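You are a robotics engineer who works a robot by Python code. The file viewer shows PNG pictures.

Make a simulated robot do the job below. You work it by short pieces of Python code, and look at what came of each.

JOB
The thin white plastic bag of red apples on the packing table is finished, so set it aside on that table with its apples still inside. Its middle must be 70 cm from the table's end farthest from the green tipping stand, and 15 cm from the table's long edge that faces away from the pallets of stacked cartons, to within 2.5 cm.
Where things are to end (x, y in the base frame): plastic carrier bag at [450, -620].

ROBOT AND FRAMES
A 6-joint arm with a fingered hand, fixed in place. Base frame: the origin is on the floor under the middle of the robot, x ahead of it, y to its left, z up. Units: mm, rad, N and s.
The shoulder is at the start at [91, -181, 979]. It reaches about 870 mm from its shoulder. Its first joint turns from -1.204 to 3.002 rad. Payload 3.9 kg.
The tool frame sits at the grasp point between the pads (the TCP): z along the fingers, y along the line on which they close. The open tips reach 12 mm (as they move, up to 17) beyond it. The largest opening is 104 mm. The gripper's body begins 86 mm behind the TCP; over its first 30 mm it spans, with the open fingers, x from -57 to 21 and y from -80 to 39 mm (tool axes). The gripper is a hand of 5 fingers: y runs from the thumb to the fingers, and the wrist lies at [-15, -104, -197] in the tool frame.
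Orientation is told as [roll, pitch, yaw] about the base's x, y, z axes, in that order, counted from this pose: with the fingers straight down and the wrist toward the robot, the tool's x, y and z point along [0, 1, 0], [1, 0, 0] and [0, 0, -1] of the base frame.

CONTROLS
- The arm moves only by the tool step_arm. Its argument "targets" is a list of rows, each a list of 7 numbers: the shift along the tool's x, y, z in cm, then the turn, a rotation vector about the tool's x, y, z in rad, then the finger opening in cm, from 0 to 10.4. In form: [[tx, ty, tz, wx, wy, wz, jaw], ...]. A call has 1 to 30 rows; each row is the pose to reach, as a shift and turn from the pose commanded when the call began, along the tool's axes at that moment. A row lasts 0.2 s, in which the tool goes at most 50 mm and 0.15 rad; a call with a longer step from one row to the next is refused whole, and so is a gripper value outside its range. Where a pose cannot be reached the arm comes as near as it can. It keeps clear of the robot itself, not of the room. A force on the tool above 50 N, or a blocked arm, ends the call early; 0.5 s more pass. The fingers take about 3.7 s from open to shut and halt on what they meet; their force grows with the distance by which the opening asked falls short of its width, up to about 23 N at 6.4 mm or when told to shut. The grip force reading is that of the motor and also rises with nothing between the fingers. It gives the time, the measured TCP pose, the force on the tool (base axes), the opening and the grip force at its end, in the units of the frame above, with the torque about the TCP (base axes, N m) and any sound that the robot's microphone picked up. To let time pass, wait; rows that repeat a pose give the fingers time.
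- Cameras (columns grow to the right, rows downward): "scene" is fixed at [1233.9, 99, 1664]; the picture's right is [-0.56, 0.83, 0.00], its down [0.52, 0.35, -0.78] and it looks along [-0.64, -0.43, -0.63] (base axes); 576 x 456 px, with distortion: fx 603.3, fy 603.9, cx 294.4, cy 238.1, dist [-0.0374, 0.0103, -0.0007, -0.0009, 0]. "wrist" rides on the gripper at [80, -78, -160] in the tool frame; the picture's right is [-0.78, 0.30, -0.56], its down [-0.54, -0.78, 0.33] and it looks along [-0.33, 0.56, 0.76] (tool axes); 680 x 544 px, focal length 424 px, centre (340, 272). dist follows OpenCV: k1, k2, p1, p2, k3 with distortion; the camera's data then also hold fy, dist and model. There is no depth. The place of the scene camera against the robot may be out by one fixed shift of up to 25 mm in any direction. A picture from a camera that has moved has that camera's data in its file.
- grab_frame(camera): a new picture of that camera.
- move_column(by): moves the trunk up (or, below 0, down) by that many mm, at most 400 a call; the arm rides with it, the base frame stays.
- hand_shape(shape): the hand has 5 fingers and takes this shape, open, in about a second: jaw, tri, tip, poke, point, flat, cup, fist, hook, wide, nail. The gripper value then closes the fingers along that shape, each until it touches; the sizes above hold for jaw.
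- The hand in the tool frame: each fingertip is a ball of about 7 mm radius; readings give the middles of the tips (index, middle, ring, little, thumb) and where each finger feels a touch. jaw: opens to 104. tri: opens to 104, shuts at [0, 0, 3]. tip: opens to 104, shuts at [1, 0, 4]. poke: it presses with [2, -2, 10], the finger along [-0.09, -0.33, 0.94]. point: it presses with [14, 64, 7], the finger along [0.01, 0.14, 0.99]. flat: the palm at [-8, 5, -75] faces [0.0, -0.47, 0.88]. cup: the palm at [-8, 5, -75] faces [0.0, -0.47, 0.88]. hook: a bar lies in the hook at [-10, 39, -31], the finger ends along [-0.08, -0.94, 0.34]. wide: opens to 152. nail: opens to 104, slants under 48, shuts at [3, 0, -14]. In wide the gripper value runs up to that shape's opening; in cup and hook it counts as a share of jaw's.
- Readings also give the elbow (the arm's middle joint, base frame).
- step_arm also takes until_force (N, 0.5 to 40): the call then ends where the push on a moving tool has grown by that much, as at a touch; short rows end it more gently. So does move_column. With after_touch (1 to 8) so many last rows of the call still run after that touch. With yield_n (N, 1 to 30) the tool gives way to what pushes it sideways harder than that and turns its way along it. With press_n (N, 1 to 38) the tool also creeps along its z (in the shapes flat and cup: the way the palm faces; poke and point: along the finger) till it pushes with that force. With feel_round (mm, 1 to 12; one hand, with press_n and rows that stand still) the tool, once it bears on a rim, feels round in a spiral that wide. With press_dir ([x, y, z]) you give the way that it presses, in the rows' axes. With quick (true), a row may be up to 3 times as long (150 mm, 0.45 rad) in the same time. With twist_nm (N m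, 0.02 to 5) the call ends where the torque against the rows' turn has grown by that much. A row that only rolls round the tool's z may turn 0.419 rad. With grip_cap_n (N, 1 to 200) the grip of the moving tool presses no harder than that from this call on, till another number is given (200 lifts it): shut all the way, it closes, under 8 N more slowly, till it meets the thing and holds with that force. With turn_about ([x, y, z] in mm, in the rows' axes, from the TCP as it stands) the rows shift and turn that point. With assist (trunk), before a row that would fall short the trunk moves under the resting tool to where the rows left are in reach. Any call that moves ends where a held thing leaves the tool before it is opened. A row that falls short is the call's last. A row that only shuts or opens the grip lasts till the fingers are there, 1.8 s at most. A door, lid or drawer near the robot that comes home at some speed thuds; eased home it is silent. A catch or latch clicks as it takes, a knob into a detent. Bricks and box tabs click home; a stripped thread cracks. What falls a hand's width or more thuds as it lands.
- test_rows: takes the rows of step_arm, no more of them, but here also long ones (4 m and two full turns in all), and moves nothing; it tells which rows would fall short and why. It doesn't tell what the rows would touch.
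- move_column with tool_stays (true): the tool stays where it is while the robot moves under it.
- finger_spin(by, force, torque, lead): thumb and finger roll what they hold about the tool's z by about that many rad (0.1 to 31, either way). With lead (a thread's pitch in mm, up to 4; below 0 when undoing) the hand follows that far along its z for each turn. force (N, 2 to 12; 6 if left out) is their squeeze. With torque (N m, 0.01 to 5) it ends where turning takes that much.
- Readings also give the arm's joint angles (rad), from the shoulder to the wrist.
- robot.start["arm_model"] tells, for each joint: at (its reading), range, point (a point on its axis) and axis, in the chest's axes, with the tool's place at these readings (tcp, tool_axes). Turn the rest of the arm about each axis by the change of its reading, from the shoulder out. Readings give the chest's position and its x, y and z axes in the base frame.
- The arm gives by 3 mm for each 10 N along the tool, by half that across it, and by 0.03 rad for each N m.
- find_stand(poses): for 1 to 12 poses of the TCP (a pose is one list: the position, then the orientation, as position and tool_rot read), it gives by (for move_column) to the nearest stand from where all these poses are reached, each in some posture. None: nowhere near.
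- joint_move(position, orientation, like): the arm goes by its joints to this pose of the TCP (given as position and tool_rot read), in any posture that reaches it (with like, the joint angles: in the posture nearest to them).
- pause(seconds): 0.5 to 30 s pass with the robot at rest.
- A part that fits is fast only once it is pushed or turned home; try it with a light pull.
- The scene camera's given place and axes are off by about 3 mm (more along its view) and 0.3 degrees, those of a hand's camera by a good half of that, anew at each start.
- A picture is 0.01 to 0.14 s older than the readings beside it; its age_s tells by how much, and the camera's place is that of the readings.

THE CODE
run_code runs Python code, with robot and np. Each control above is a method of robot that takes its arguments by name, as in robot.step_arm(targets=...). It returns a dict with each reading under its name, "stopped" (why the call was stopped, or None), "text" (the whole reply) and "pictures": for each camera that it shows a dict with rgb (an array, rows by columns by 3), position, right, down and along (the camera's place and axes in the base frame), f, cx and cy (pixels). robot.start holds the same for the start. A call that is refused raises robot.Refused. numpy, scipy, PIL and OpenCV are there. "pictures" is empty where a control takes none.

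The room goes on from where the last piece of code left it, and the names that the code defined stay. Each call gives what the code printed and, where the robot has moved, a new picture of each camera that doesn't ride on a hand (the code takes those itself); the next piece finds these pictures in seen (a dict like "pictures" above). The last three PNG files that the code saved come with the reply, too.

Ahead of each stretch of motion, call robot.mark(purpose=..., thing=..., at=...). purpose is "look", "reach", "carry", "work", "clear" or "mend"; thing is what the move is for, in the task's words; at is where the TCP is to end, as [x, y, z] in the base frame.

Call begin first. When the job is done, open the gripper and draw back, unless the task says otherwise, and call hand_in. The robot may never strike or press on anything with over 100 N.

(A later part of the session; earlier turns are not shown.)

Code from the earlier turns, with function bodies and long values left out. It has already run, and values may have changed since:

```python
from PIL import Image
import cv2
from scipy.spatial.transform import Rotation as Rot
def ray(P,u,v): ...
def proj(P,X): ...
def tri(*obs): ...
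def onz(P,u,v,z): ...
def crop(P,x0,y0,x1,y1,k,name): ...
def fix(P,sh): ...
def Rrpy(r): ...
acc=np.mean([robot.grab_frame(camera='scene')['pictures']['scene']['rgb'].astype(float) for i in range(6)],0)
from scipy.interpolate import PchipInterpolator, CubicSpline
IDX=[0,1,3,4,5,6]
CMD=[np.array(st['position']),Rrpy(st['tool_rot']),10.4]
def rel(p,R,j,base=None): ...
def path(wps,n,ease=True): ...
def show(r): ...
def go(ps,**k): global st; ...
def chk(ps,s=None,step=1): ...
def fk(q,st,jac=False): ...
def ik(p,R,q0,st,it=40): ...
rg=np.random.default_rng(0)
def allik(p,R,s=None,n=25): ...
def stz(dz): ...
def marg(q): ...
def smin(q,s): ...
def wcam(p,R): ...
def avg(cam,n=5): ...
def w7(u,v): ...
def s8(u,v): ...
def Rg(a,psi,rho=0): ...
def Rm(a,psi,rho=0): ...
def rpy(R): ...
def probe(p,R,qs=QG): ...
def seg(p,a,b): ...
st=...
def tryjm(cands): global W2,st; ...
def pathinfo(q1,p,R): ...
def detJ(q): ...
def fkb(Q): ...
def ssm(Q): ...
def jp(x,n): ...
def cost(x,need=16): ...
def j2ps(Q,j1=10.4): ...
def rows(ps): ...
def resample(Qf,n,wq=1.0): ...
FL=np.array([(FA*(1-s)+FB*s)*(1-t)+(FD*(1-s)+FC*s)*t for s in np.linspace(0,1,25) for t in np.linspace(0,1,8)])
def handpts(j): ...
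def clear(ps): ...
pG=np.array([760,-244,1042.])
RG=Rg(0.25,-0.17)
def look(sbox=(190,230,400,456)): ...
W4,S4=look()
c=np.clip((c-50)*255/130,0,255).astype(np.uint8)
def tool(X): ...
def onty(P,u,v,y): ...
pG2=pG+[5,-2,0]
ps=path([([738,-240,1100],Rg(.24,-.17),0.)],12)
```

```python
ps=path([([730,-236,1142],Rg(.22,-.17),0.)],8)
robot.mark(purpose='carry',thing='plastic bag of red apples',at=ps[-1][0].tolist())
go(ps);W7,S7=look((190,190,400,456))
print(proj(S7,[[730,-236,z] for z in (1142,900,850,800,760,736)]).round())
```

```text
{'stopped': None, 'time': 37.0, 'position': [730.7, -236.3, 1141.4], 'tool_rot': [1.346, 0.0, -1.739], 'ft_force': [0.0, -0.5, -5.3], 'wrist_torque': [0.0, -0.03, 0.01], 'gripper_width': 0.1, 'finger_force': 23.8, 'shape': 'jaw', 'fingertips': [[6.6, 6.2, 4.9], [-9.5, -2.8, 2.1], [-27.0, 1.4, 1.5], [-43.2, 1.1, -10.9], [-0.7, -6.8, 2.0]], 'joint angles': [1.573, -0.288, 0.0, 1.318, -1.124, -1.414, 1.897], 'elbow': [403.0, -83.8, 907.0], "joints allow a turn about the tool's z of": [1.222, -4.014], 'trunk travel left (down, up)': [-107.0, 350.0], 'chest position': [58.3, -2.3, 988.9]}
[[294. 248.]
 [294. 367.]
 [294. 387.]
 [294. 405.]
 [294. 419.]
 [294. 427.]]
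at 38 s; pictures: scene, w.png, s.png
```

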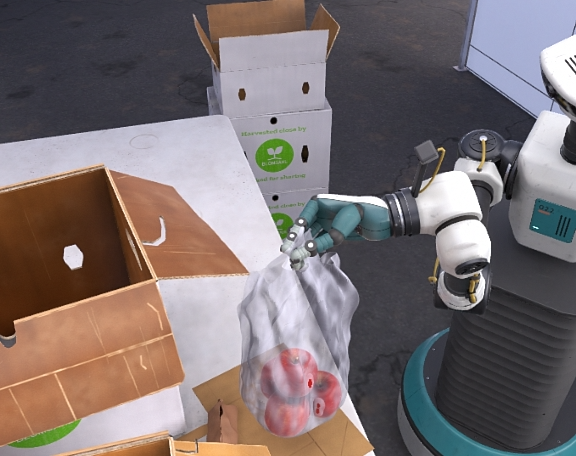

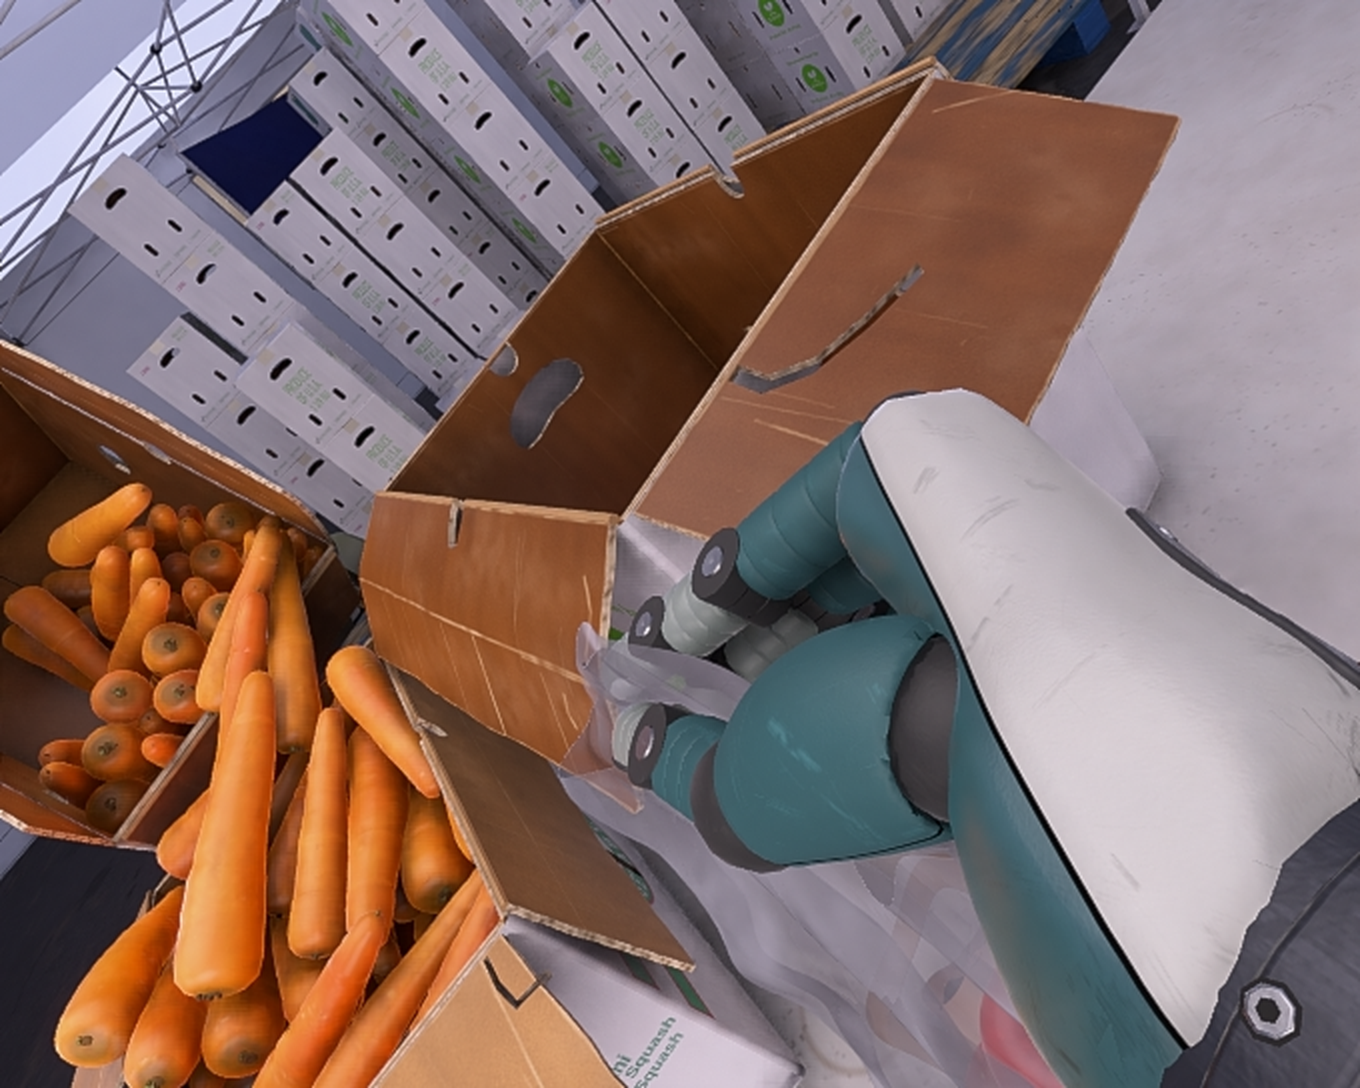

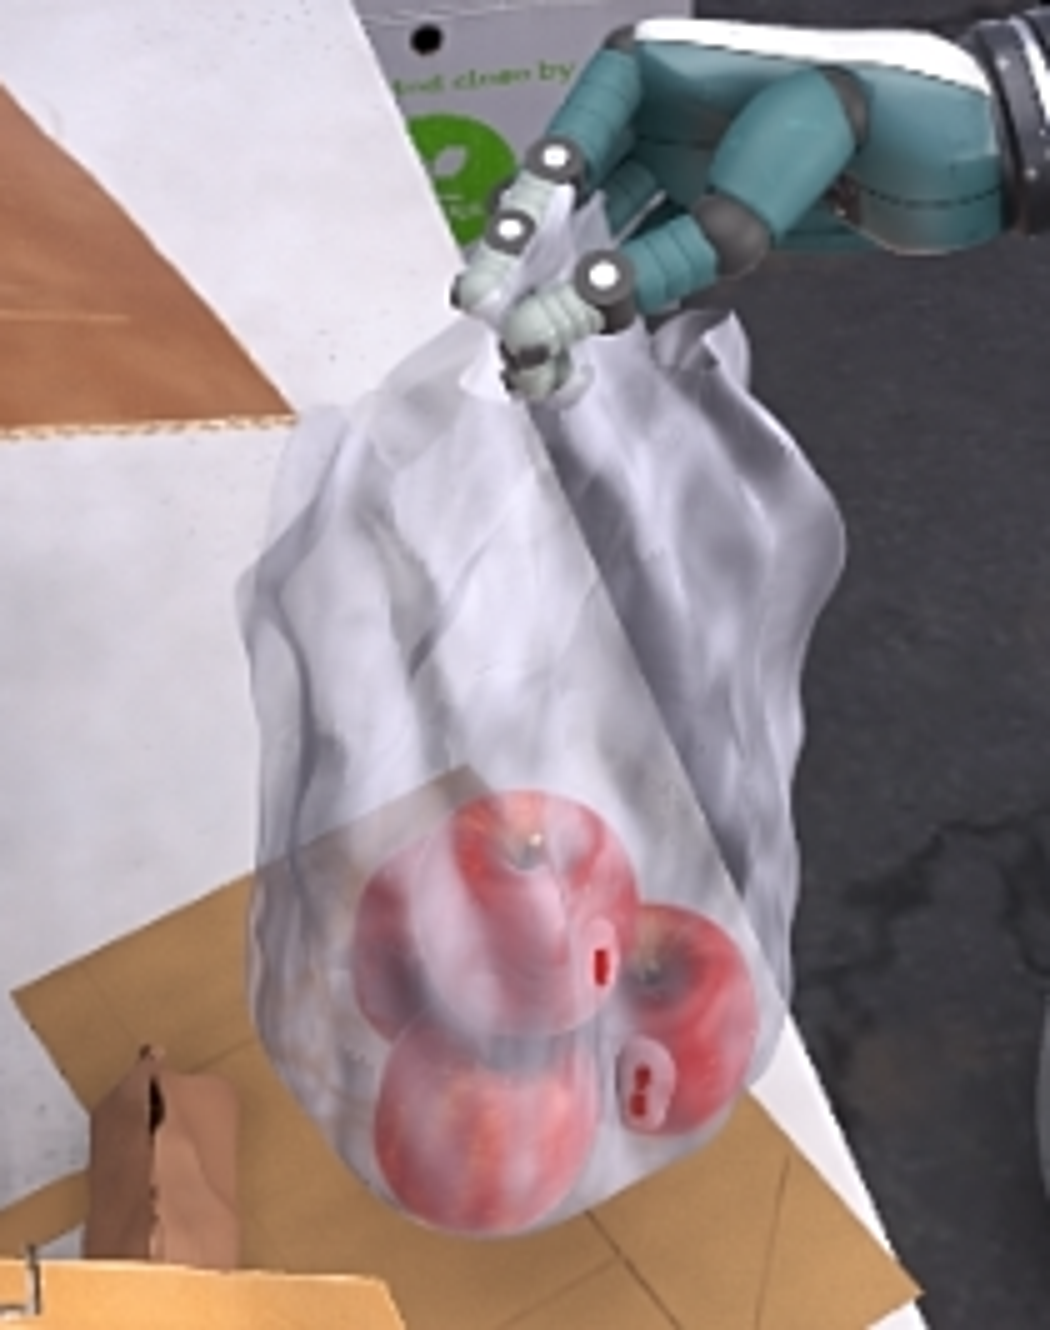

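```python
def spath(wps,n):
    P=[CMD[0]]+[np.array(w[0],float) for w in wps];Rs=[CMD[1]]+[w[1] for w in wps]
    rv=np.array([Rot.from_matrix(CMD[1].T@R).as_rotvec() for R in Rs])
    d=np.r_[0,np.cumsum(np.linalg.norm(np.diff(P,axis=0),axis=1))];d/=d[-1]
    fp=CubicSpline(d,np.array(P),bc_type='natural');fr=PchipInterpolator(d,rv)
    t=0.5-0.5*np.cos(np.pi*np.arange(1,n+1)/n)
    return [(fp(s),CMD[1]@Rot.from_rotvec(fr(s)).as_matrix(),CMD[2]) for s in t]
RT=Rg(.15,-1.1)
ps=spath([([660,-240,1142],Rg(.21,-.14)),([592,-302,1142],Rg(.2,-.22)),([515,-425,1140],Rg(.18,-.58)),([462,-545,1132],Rg(.16,-.92)),([449,-617,1120],RT)],30)
chk(ps,step=3);print([round(np.linalg.norm(FL[:,:2]-p[0][:2],axis=1).min()) for p in ps])
tr=robot.test_rows(targets=rows(ps))['text'];print(tr)
if tr.startswith('every'):
    robot.mark(purpose='carry',thing='plastic bag of red apples',at=ps[-1][0].tolist())
    go(ps);W8,S8=look((140,90,350,310))
    print(proj(S8,[[450,-620,z] for z in (1120,900,860,805,773,736)]).round(1))
```

```text
[ 729. -236. 1142.] [ 1.56 -0.28  0.    1.33 -1.12 -1.41  1.89] 0.0 elb [406. -88. 903.] wr [ 553. -100. 1170.]
[ 707. -235. 1142.] [ 1.53 -0.31  0.    1.44 -1.12 -1.43  1.82] 0.0 elb [401. -81. 893.] wr [ 529. -102. 1170.]
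[ 664. -239. 1142.] [ 1.48 -0.34  0.    1.63 -1.13 -1.47  1.68] 0.0 elb [393. -69. 880.] wr [ 484. -108. 1169.]
[ 614. -274. 1142.] [ 1.45 -0.3   0.    1.81 -1.11 -1.54  1.55] 0.0 elb [394. -82. 870.] wr [ 440. -137. 1167.]
[ 568. -336. 1142.] [ 1.45 -0.15  0.    1.93 -1.08 -1.63  1.5 ] 0.0 elb [ 404. -132.  863.] wr [ 410. -179. 1165.]
[ 527. -404. 1141.] [ 1.43  0.05  0.    1.94 -1.11 -1.7   1.56] 0.0 elb [ 405. -196.  857.] wr [ 407. -216. 1162.]
[ 490. -472. 1138.] [ 1.4   0.28  0.    1.91 -1.09 -1.76  1.66] 0.0 elb [ 390. -271.  853.] wr [ 411. -264. 1157.]
[ 465. -535. 1133.] [ 1.35  0.49  0.    1.83 -1.03 -1.81  1.8 ] 0.0 elb [ 361. -335.  851.] wr [ 423. -316. 1150.]
[ 454. -583. 1126.] [ 1.31  0.62  0.    1.72 -0.99 -1.81  1.94] 0.0 elb [ 337. -372.  854.] wr [ 439. -361. 1142.]
[ 450. -612. 1121.] [ 1.29  0.68  0.    1.64 -0.97 -1.8   2.03] 0.0 elb [ 325. -388.  857.] wr [ 450. -388. 1136.]
[ 449. -617. 1120.] [ 1.29  0.69  0.    1.62 -0.97 -1.8   2.04] 0.0 elb [ 323. -391.  858.] wr [ 453. -394. 1135.]
[91, 91, 91, 92, 94, 98, 102, 106, 110, 115, 121, 126, 130, 133, 136, 138, 140, 142, 142, 142, 141, 139, 136, 134, 134, 135, 136, 138, 138, 139]
every row is in reach
fingertips at the last pose, as now bent (base frame): [[446.0, -626.0, 1127.0], [451.0, -616.0, 1108.0], [447.0, -615.0, 1093.0], [439.0, -601.0, 1080.0], [453.0, -617.0, 1117.0]]
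{'stopped': None, 'time': 49.1, 'position': [449.7, -615.2, 1120.6], 'tool_rot': [1.423, 0.0, -2.668], 'ft_force': [0.7, 0.6, -5.7], 'wrist_torque': [0.05, 0.04, -0.01], 'gripper_width': 0.1, 'finger_force': 23.1, 'shape': 'jaw', 'fingertips': [[8.3, 6.8, 4.8], [-12.4, -0.3, 3.2], [-27.0, 1.4, 1.5], [-43.2, 1.1, -10.9], [-4.3, -1.0, 0.4]], 'joint angles': [1.302, 0.67, 0.0, 1.628, -0.997, -1.796, 2.025], 'elbow': [320.2, -384.6, 859.3], "joints allow a turn about the tool's z of": [0.524, -0.873], 'trunk travel left (down, up)': [-107.0, 350.0], 'chest position': [57.4, -4.2, 988.4]}
[[208.7 105.2]
 [217.9 199.7]
 [219.3 214.7]
 [221.3 234.5]
 [222.4 245.5]
 [223.6 257.9]]
at 50 s; pictures: scene, w.png, s.png
```

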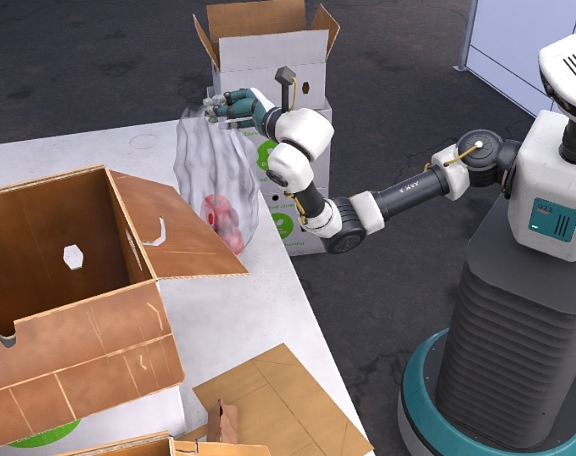

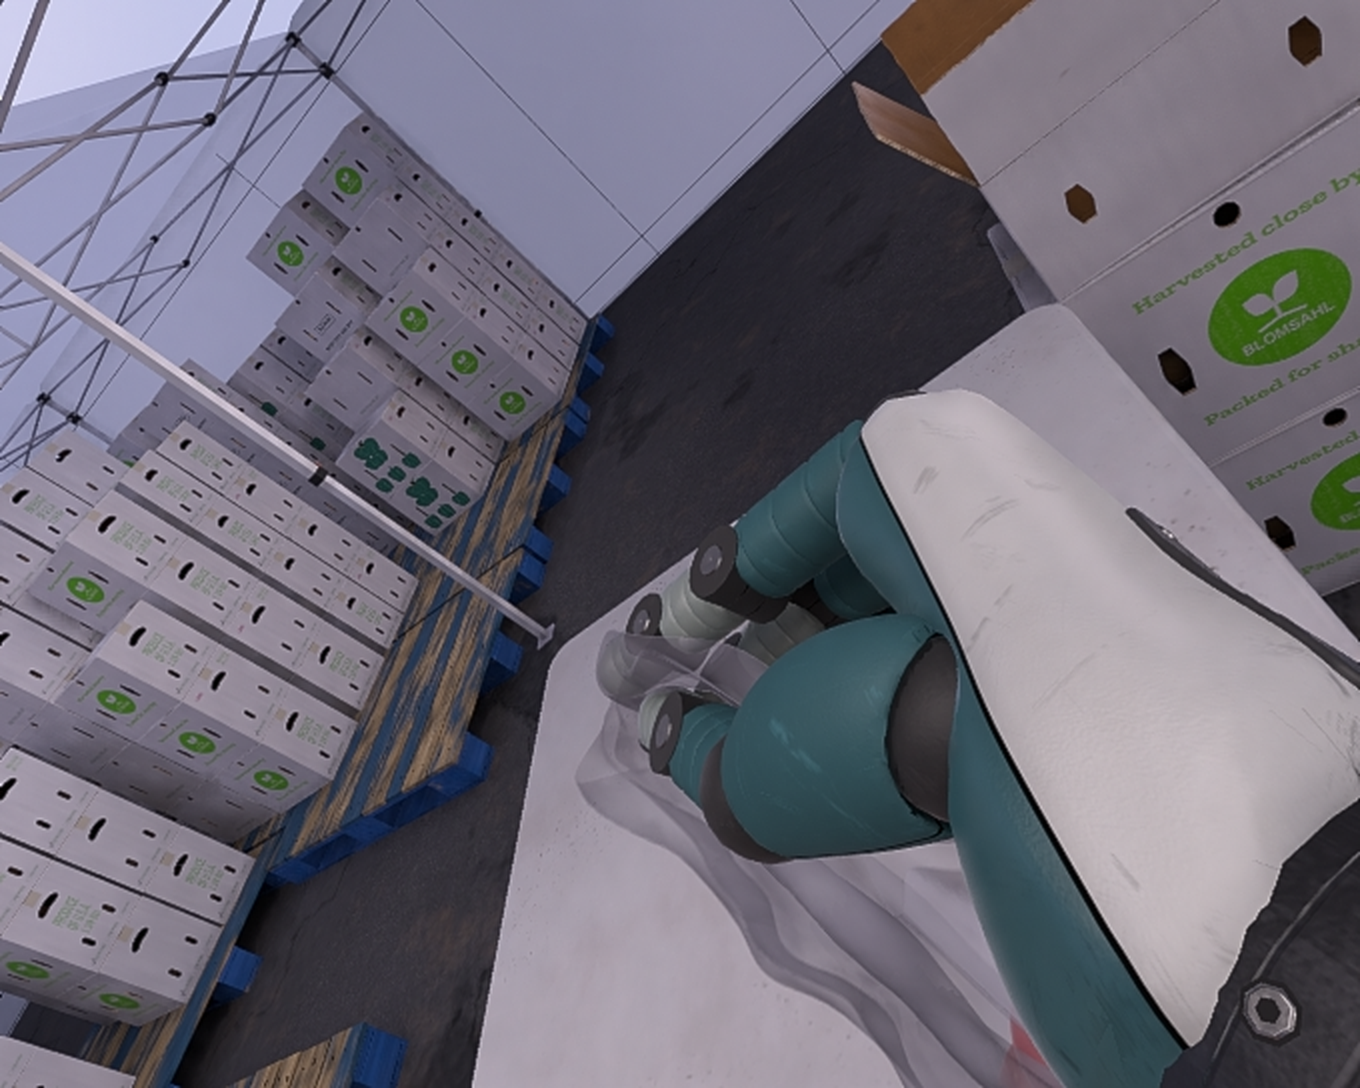

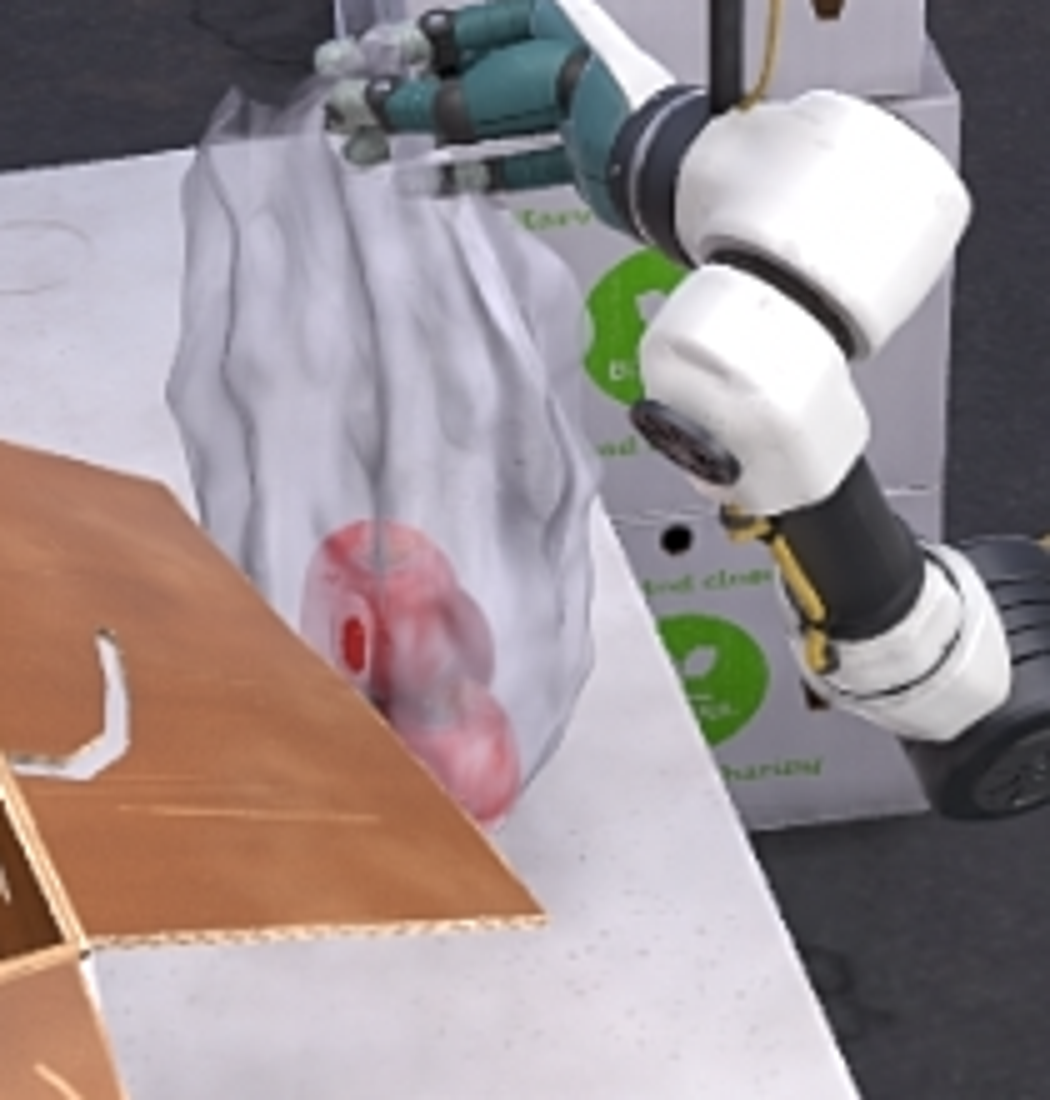

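```python
ps=path([([448.5,-619,1050],Rg(.13,-1.1),0.)],12)
tr=robot.test_rows(targets=rows(ps))['text'];print(tr)
if tr.startswith('every'):
    robot.mark(purpose='carry',thing='plastic bag of red apples',at=ps[-1][0].tolist())
    go(ps);W9,S9=look((140,90,350,310))
```

```text
every row is in reach
fingertips at the last pose, as now bent (base frame): [[448.0, -626.0, 1058.0], [447.0, -623.0, 1036.0], [446.0, -617.0, 1023.0], [439.0, -604.0, 1009.0], [448.0, -618.0, 1044.0]]
{'stopped': None, 'time': 57.0, 'position': [449.0, -619.0, 1050.8], 'tool_rot': [1.441, 0.0, -2.667], 'ft_force': [-0.5, 0.3, -0.3], 'wrist_torque': [0.0, 0.05, 0.01], 'gripper_width': 0.1, 'finger_force': 22.9, 'shape': 'jaw', 'fingertips': [[8.3, 3.8, 5.4], [-13.7, 2.8, 4.9], [-27.6, -0.1, 0.8], [-42.6, 3.0, -12.9], [-7.2, 0.0, 0.0]], 'joint angles': [1.033, 0.754, 0.0, 1.726, -0.885, -1.871, 2.236], 'elbow': [274.4, -406.5, 815.1], "joints allow a turn about the tool's z of": [0.349, -0.873], 'trunk travel left (down, up)': [-107.0, 350.0], 'chest position': [56.3, -4.3, 989.2]}
at 58 s; pictures: scene, w.png, s.png
```

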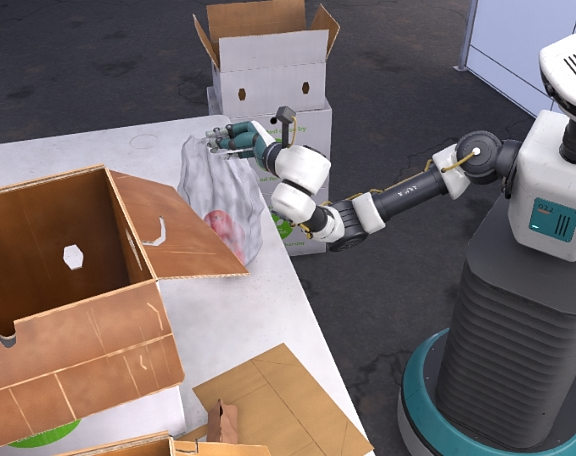

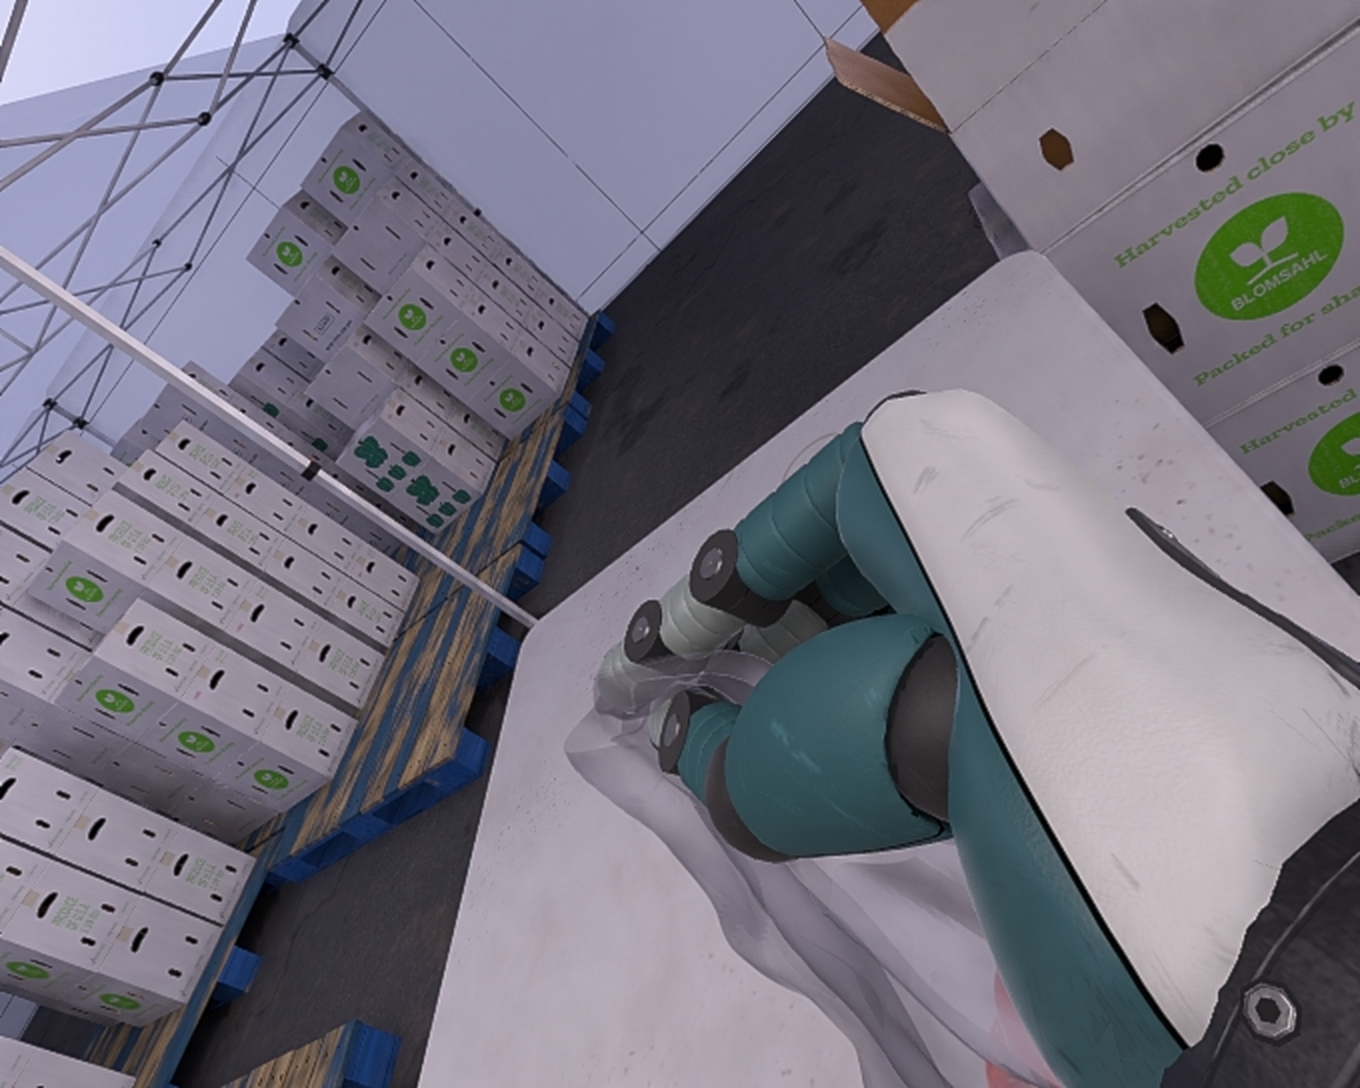

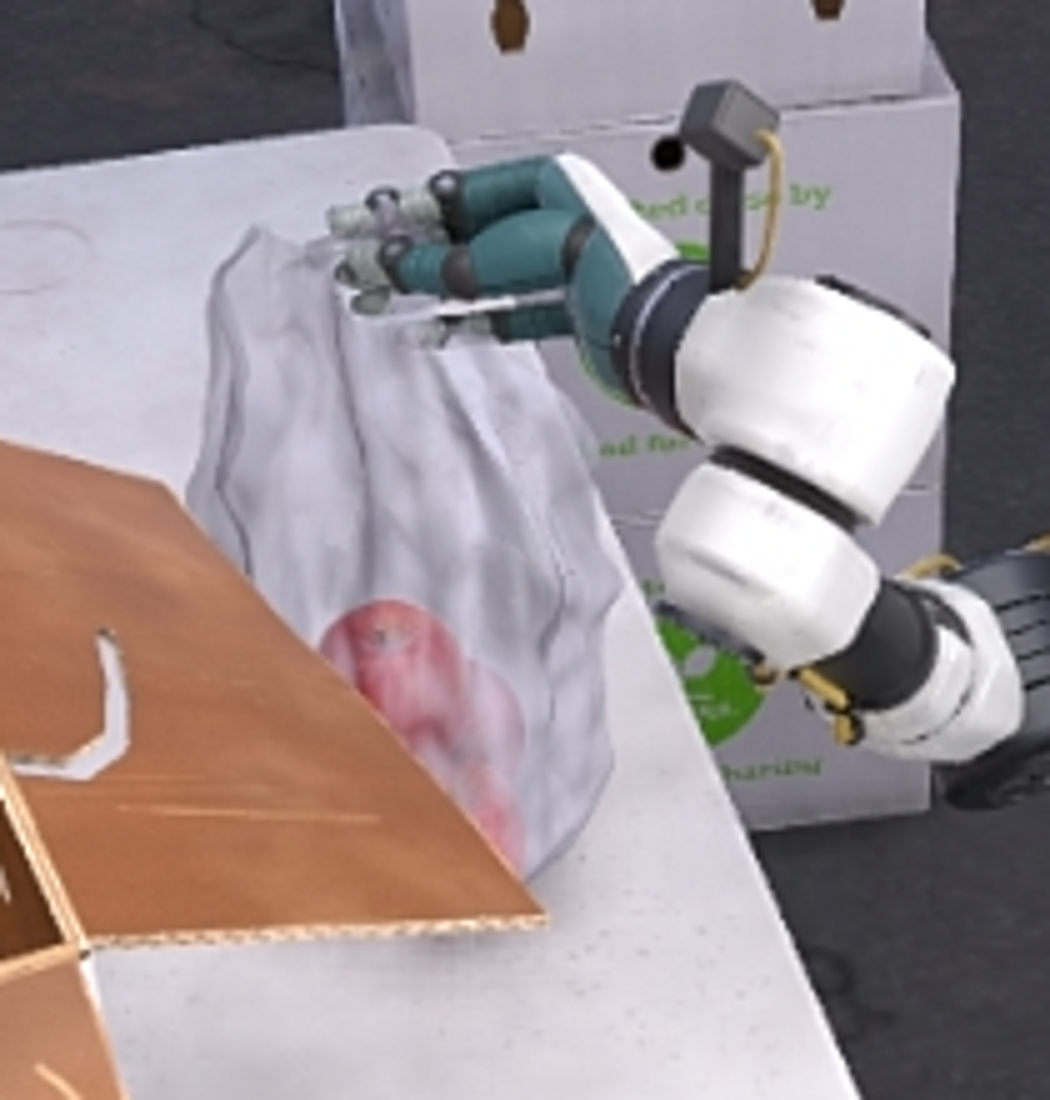

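```python
robot.mark(purpose='clear',thing='plastic bag of red apples',at=CMD[0].tolist())
go([(CMD[0],CMD[1],10.4)]*10);W10,S10=look((140,90,350,310))
```

```text
{'stopped': None, 'time': 61.1, 'position': [449.1, -618.9, 1050.8], 'tool_rot': [1.439, 0.001, -2.667], 'ft_force': [-1.3, -0.2, -1.1], 'mean force': [-0.11, 0.01, 0.06], 'wrist_torque': [-0.01, 0.01, 0.02], 'gripper_width': 99.8, 'finger_force': 0.1, 'shape': 'jaw', 'fingertips': [[6.2, 58.4, 2.6], [-10.5, 59.2, 4.0], [-27.1, 60.2, 0.2], [-43.8, 56.8, -19.0], [0.6, -60.5, 1.0]], 'joint angles': [1.033, 0.754, 0.0, 1.726, -0.885, -1.871, 2.234], 'elbow': [274.4, -406.5, 815.1], "joints allow a turn about the tool's z of": [0.349, -0.873], 'trunk travel left (down, up)': [-107.0, 350.0], 'chest position': [56.4, -4.2, 989.2]}
at 62 s; pictures: scene, w.png, s.png
```

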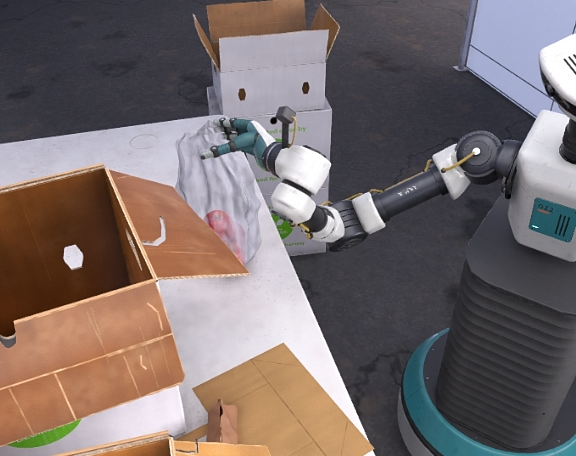

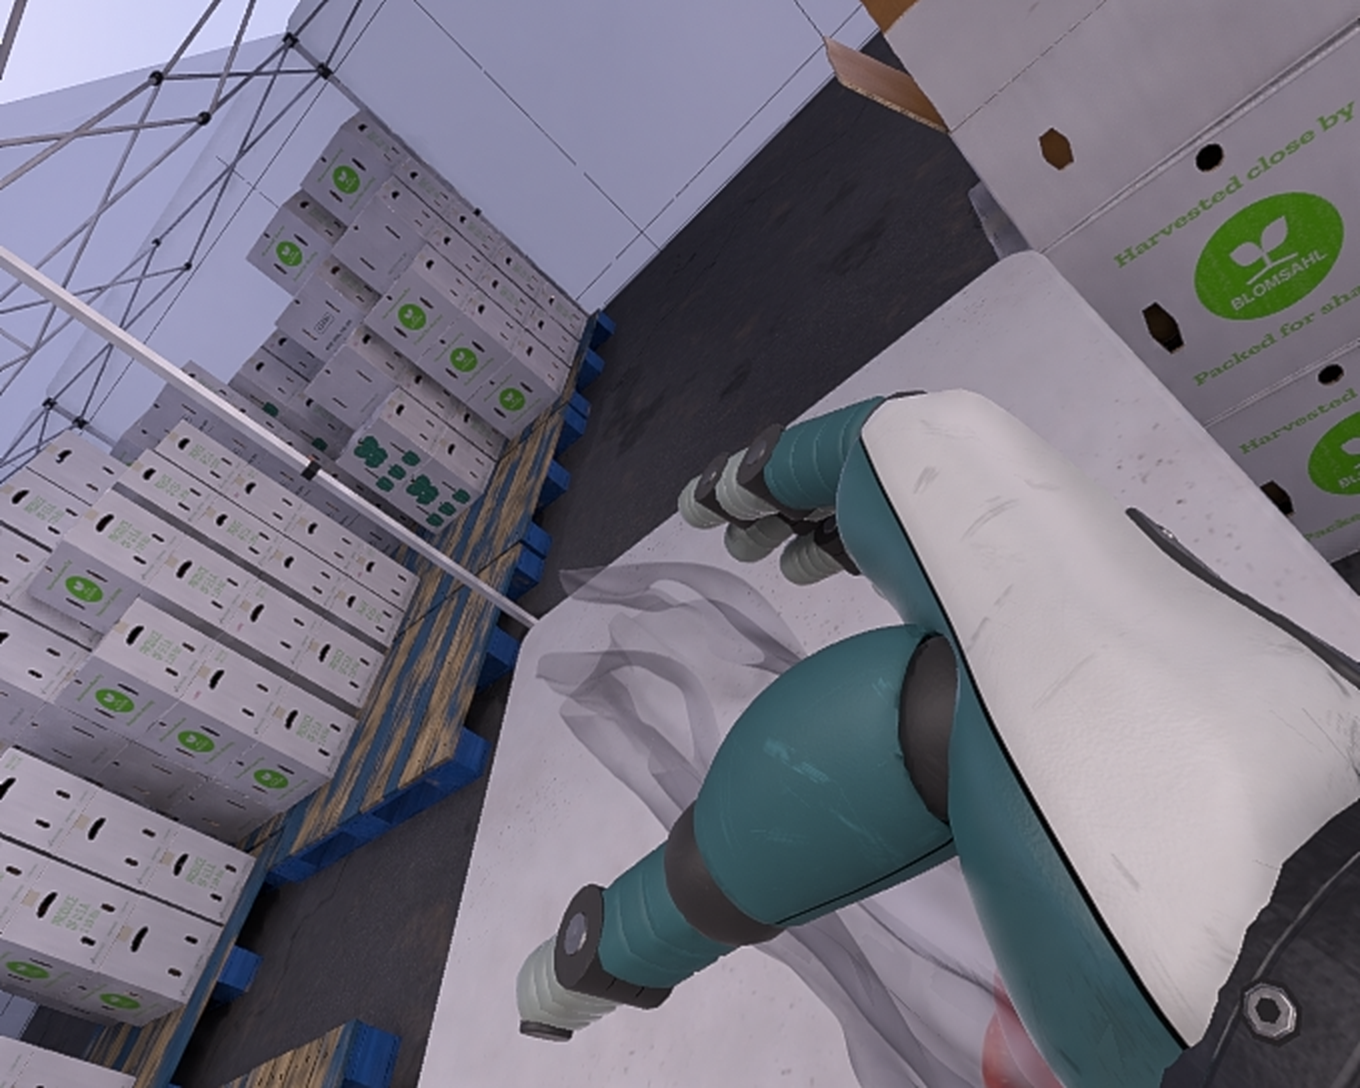

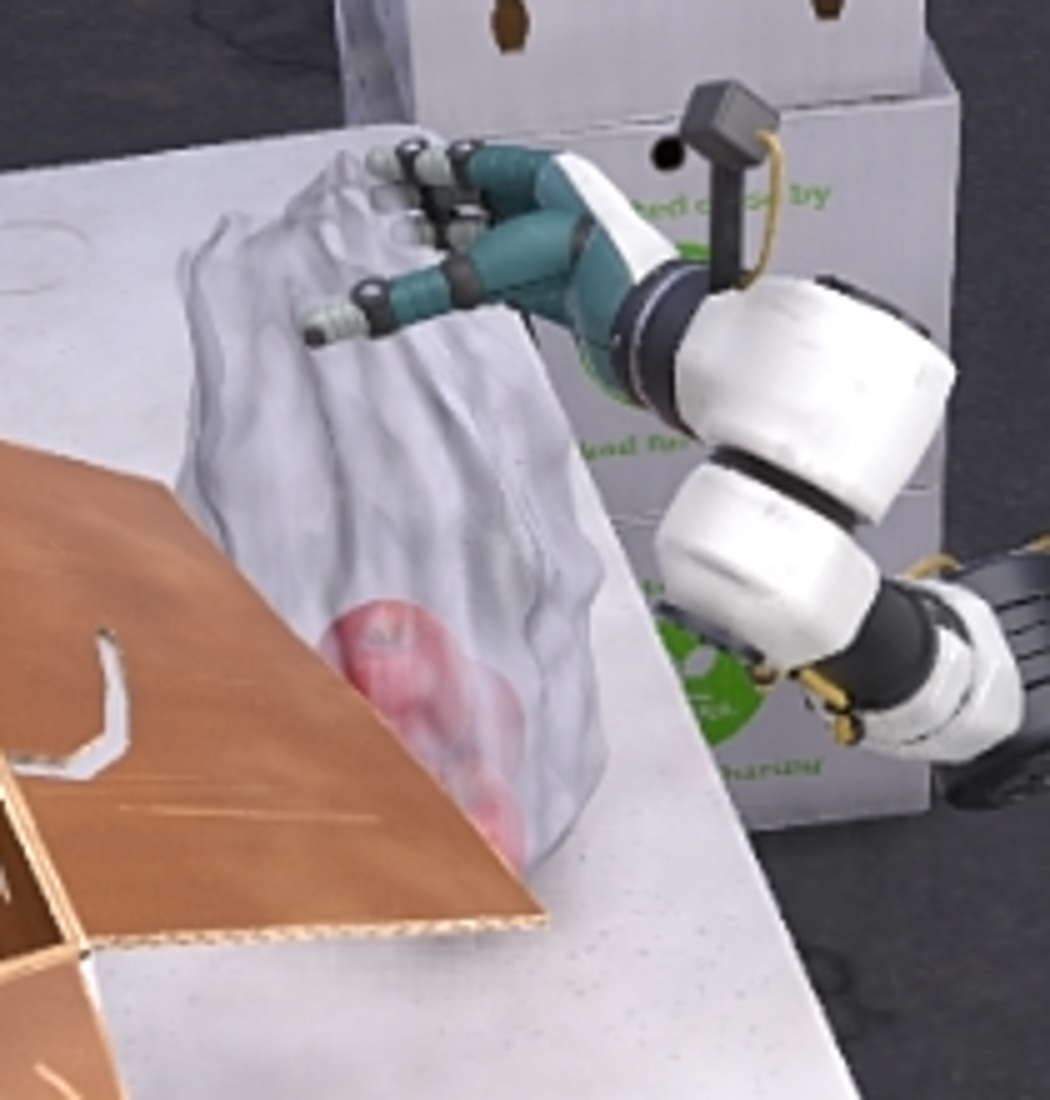

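```python
mask=np.zeros((544,680),np.uint8)
cv2.fillPoly(mask,[(np.array([(678,490),(720,455),(880,395),(965,388),(1360,660),(1360,1088),(1065,1088),(985,960),(955,850),(780,940),(660,1005),(560,1038),(515,1020),(520,950),(575,890),(665,845),(720,740),(800,655),(895,625),(850,580),(740,565)])/2).astype(np.int32)],1)
mask[0]=mask[-1]=1;mask[:,0]=mask[:,-1]=1
DT=cv2.distanceTransform(1-mask,cv2.DIST_L2,3)
BP=np.array([[450+r*np.cos(t),-620+r*np.sin(t),z] for r,z in((60,770),(85,780),(20,850),(85,920),(30,1060)) for t in np.linspace(0,6.28,8,endpoint=False)])
qn=np.array(st['joint angles']);res=[]
for k in range(4000):
    c=rg.uniform([380,-560,1130,-.1,-1.5,-1.3],[520,-440,1230,.9,-.6,0.2]).round(2);c[:3]=c[:3].round();R=Rg(*c[3:])
    uv=proj(wcam(c[:3],R),BP).round().astype(int);v=DT[np.clip(uv[:,1],0,543),np.clip(uv[:,0],0,679)]>2
    if v.mean()<.6: continue
    q,e=ik(c[:3],R,qn,st,12)
    if e<.5 and q[5]>-1.8 and smin(q,st)>50: res.append((round(float(v.mean()),2),round(Rot.from_matrix(CMD[1].T@R).magnitude(),2),c.tolist(),q[IDX].round(2).tolist()))
res.sort(key=lambda r:-r[0]+.3*r[1])
for r in res[:10]:print(r)
res.sort(key=lambda r:r[1])
for r in res[:6]:print(r)
```

```text
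(0.65, 0.24, [452.0, -461.0, 1135.0, 0.27, -1.08, -0.19], [1.41, 0.21, 1.74, -1.52, -1.76, 1.56])
(0.62, 0.17, [382.0, -446.0, 1208.0, 0.27, -1.04, -0.07], [1.68, 0.18, 1.82, -1.54, -1.78, 1.31])
(0.6, 0.15, [447.0, -450.0, 1133.0, 0.09, -1.2, -0.1], [1.34, 0.2, 1.73, -1.63, -1.72, 1.8])
(0.6, 0.18, [423.0, -454.0, 1193.0, 0.23, -1.02, -0.13], [1.58, 0.19, 1.78, -1.5, -1.73, 1.43])
(0.6, 0.25, [456.0, -462.0, 1146.0, 0.2, -1.28, -0.16], [1.45, 0.22, 1.56, -1.67, -1.78, 1.75])
(0.68, 0.55, [501.0, -450.0, 1160.0, 0.47, -0.88, -0.41], [1.54, 0.14, 1.59, -1.48, -1.69, 1.3])
(0.65, 0.48, [431.0, -458.0, 1140.0, 0.46, -1.03, -0.35], [1.47, 0.22, 1.75, -1.54, -1.79, 1.25])
(0.6, 0.36, [457.0, -478.0, 1197.0, 0.39, -0.89, -0.17], [1.67, 0.24, 1.65, -1.34, -1.79, 1.35])
(0.6, 0.38, [426.0, -446.0, 1201.0, 0.3, -0.78, -0.14], [1.65, 0.17, 1.88, -1.32, -1.78, 1.21])
(0.6, 0.45, [499.0, -483.0, 1148.0, 0.39, -0.86, -0.31], [1.48, 0.24, 1.66, -1.32, -1.7, 1.42])
(0.6, 0.15, [447.0, -450.0, 1133.0, 0.09, -1.2, -0.1], [1.34, 0.2, 1.73, -1.63, -1.72, 1.8])
(0.62, 0.17, [382.0, -446.0, 1208.0, 0.27, -1.04, -0.07], [1.68, 0.18, 1.82, -1.54, -1.78, 1.31])
(0.6, 0.18, [423.0, -454.0, 1193.0, 0.23, -1.02, -0.13], [1.58, 0.19, 1.78, -1.5, -1.73, 1.43])
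(0.65, 0.24, [452.0, -461.0, 1135.0, 0.27, -1.08, -0.19], [1.41, 0.21, 1.74, -1.52, -1.76, 1.56])
(0.6, 0.25, [456.0, -462.0, 1146.0, 0.2, -1.28, -0.16], [1.45, 0.22, 1.56, -1.67, -1.78, 1.75])
(0.6, 0.36, [457.0, -478.0, 1197.0, 0.39, -0.89, -0.17], [1.67, 0.24, 1.65, -1.34, -1.79, 1.35])
at 62 s; pictures: none, as the robot has not moved
```

```python
ps=spath([([424,-555,1100],Rg(.15,-1.1,-.1)),([435,-460,1145],Rg(.3,-1.05,-.22))],12)
chk(ps,step=3);print(proj(wcam(*ps[-1][:2]),[[450,-620,z] for z in (773,830,1060)]).round())
tr=robot.test_rows(targets=rows(ps))['text'];print(tr)
if tr.startswith('every'):
    robot.mark(purpose='clear',thing='plastic bag of red apples',at=ps[-1][0].tolist())
    go(ps);W11,S11=look((140,90,350,310))
```

```text
[ 447. -617. 1052.] [ 1.03  0.75  0.    1.72 -0.89 -1.87  2.24] 0.0 elb [ 273. -409.  814.] wr [ 451. -393. 1062.]
[ 432. -584. 1079.] [ 1.1   0.69  0.    1.8  -1.01 -1.88  2.04] 0.0 elb [ 294. -393.  817.] wr [ 437. -361. 1086.]
[ 423. -525. 1117.] [ 1.26  0.49  0.    1.85 -1.25 -1.82  1.7 ] 0.0 elb [ 348. -337.  830.] wr [ 427. -301. 1122.]
[ 432. -472. 1140.] [ 1.41  0.27  0.    1.81 -1.46 -1.76  1.48] 0.0 elb [ 390. -270.  856.] wr [ 434. -249. 1157.]
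[ 435. -460. 1145.] [ 1.44  0.22  0.    1.8  -1.5  -1.76  1.44] 0.0 elb [ 397. -255.  863.] wr [ 436. -237. 1165.]
[[427. 537.]
 [405. 510.]
 [287. 366.]]
every row is in reach
fingertips at the last pose, as now bent (base frame): [[389.0, -492.0, 1163.0], [383.0, -490.0, 1147.0], [375.0, -485.0, 1133.0], [365.0, -465.0, 1123.0], [486.0, -432.0, 1132.0]]
{'stopped': None, 'time': 69.8, 'position': [435.4, -461.2, 1145.2], 'tool_rot': [1.27, -0.219, -2.624], 'ft_force': [-0.6, 0.7, 0.8], 'wrist_torque': [0.0, -0.02, 0.01], 'gripper_width': 99.8, 'finger_force': 0.1, 'shape': 'jaw', 'fingertips': [[6.2, 58.4, 2.6], [-10.5, 59.2, 4.0], [-27.1, 60.2, 0.2], [-43.8, 56.8, -19.0], [0.6, -60.5, 1.0]], 'joint angles': [1.447, 0.216, 0.0, 1.794, -1.511, -1.754, 1.433], 'elbow': [396.8, -251.2, 866.5], "joints allow a turn about the tool's z of": [0.349, -2.094], 'trunk travel left (down, up)': [-107.0, 350.0], 'chest position': [57.4, -3.0, 990.0]}
at 70 s; pictures: scene, w.png, s.png
```

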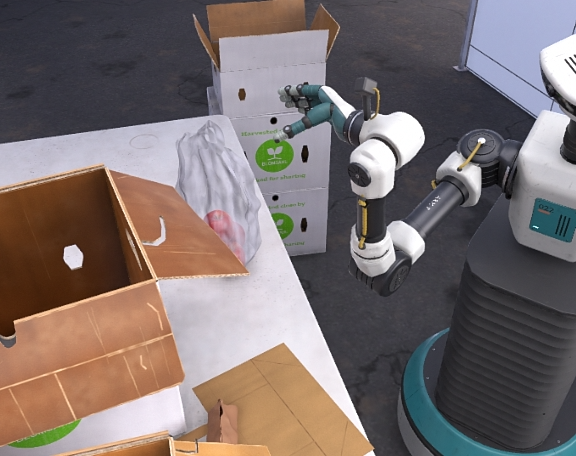

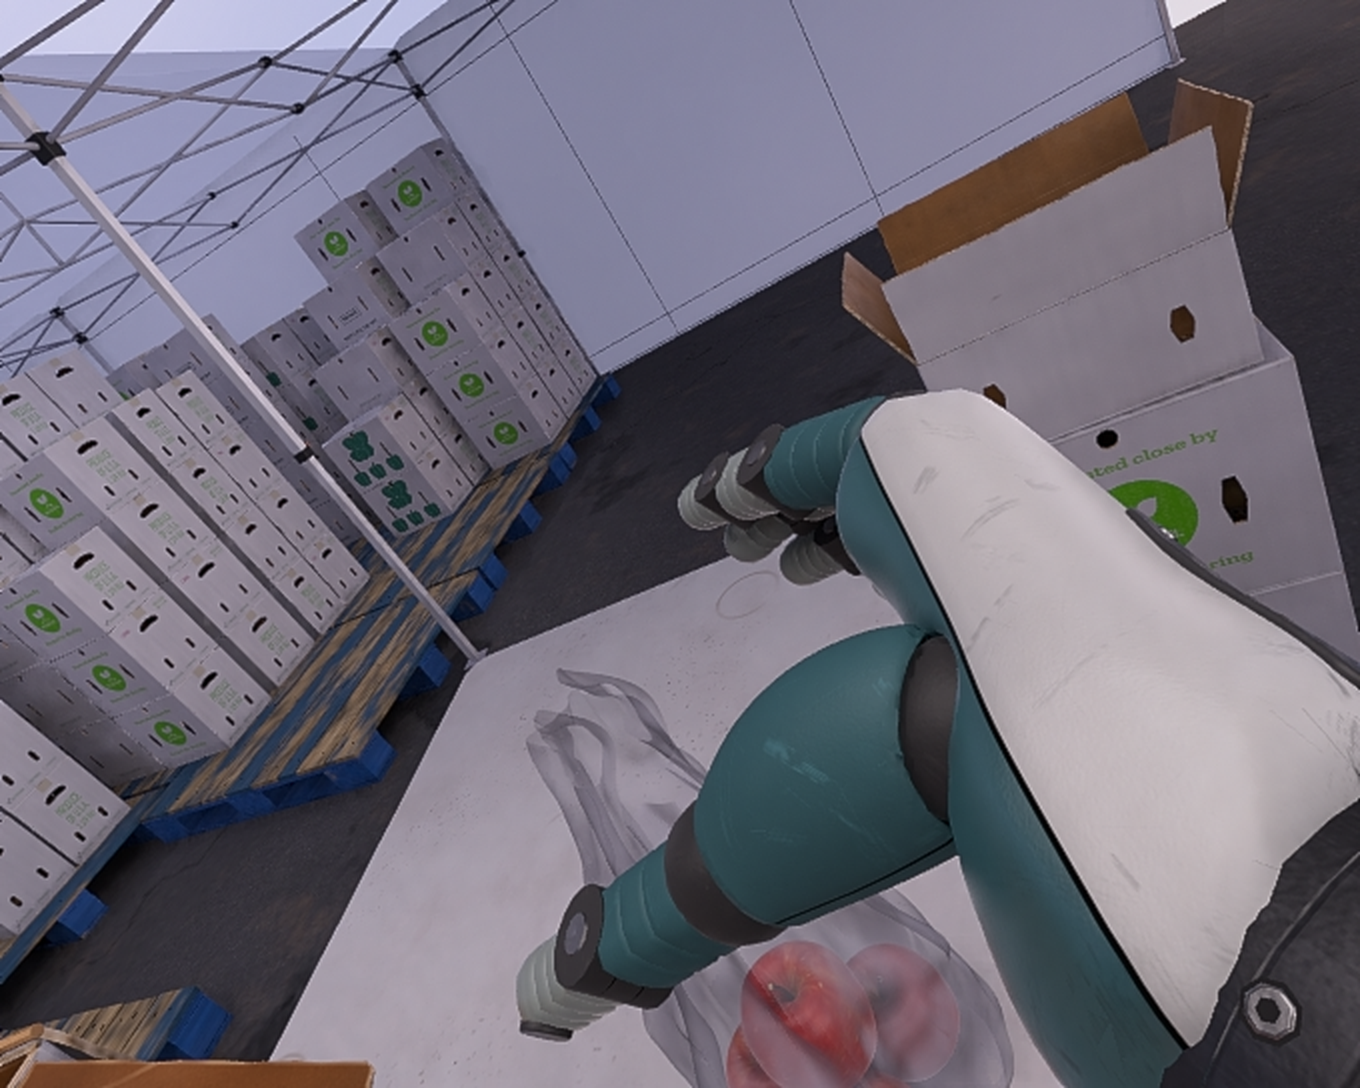

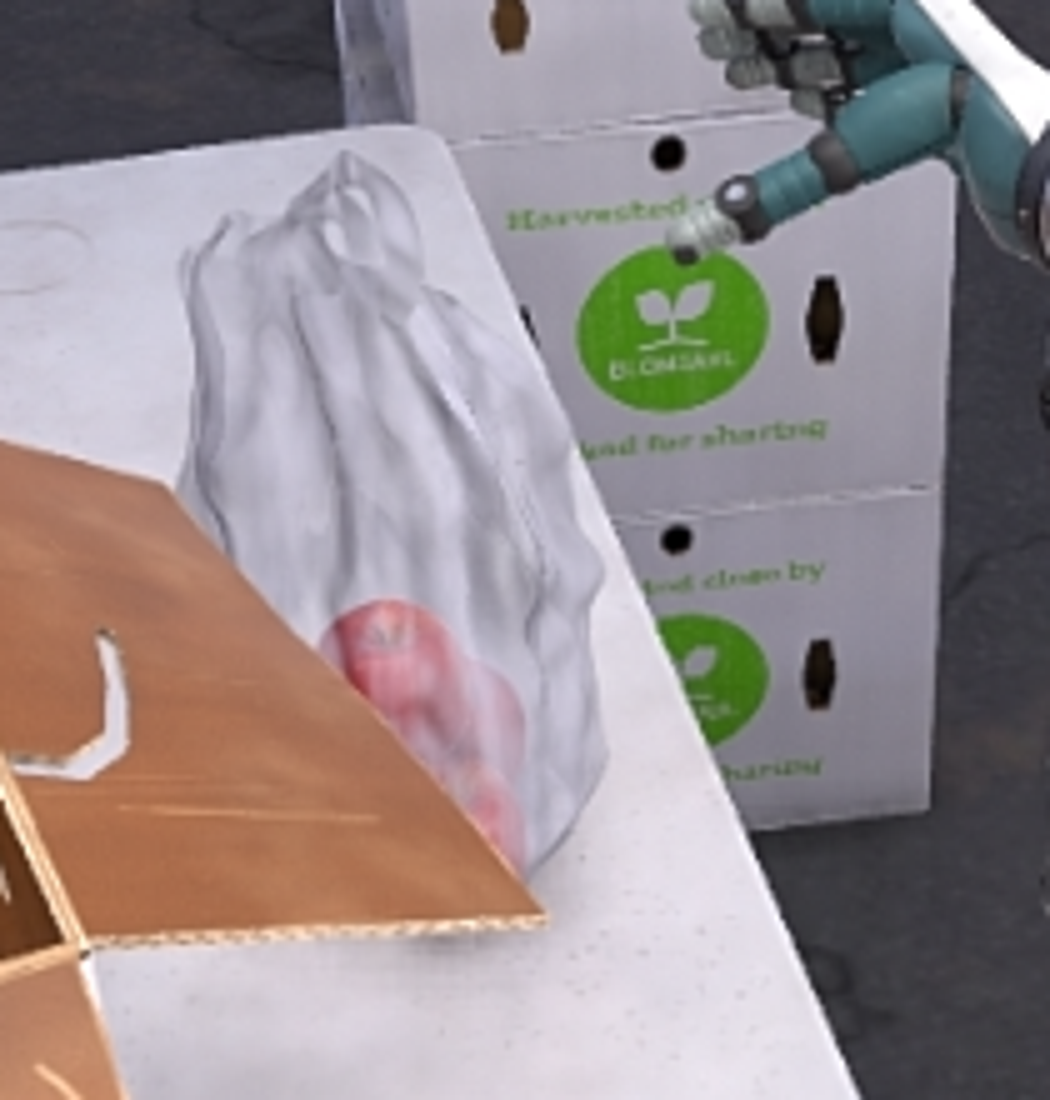

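```python
def s5(u,v): return (S11,140+u/5-.5,90+v/5-.5)
def w2(u,v): return (W11,u/2-.5,v/2-.5)
print('top apple',tri(s5(390,668),w2(808,1017)),'stem',tri(s5(384,628),w2(772,987)),'rear apple',tri(s5(465,718),w2(900,1010)))
print('handle B',tri(s5(345,150),w2(558,672)),'far rim',tri(s5(228,214),w2(527,745)))
im=np.array(Image.fromarray(W11['rgb']).resize((1360,1088),Image.LANCZOS));im2=np.array(Image.fromarray(S11['rgb'][90:310,140:350]).resize((1050,1100),Image.BICUBIC))
t=np.linspace(0,6.283,60)
for r,z in((90,790),(90,920),(60,1020)):
    X=np.c_[450+r*np.cos(t),-620+r*np.sin(t),z+0*t]
    cv2.polylines(im,[((proj(W11,X)+.5)*2).astype(np.int32)],True,(0,200,0));cv2.polylines(im2,[((proj(S11,X)-[140,90]+.5)*5).astype(np.int32)],True,(0,200,0))
Image.fromarray(im[600:,450:1100]).resize((1300,976)).save('a.png');Image.fromarray(im2).save('b.png')
d=np.abs(S11['rgb'].astype(float)-acc).max(2);Image.fromarray(np.clip(d*4,0,255).astype(np.uint8)).resize((1152,912)).save('c.png')
e0,e1=onz(S11,229,118.5,736)[:2],onz(S11,374,452,736)[:2];f0,f1=onz(S11,210,115,736)[:2],onz(S11,0,143.5,736)[:2]
dl=lambda p,a,b:abs((b-a)[0]*(p-a)[1]-(b-a)[1]*(p-a)[0])/np.linalg.norm(b-a)
c=tri(s5(390,668),w2(808,1017))[0][:2];print('from long edge',dl(c,e0,e1),'from end',dl(c,f0,f1))
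```

```text
top apple (array([ 448.6, -626.5,  830.6]), [3.0, 3.0]) stem (array([ 452.7, -627.5,  858.7]), [1.3, 1.3]) rear apple (array([ 405.6, -624.5,  776.3]), [1.3, 1.3])
handle B (array([ 437.7, -635.6, 1080.3]), [0.6, 0.6]) far rim (array([ 467.2, -673. , 1048.3]), [4.6, 4.6])
from long edge 148.8044671175852 from end 690.8971315631733
at 70 s; pictures: a.png, b.png, c.png
```

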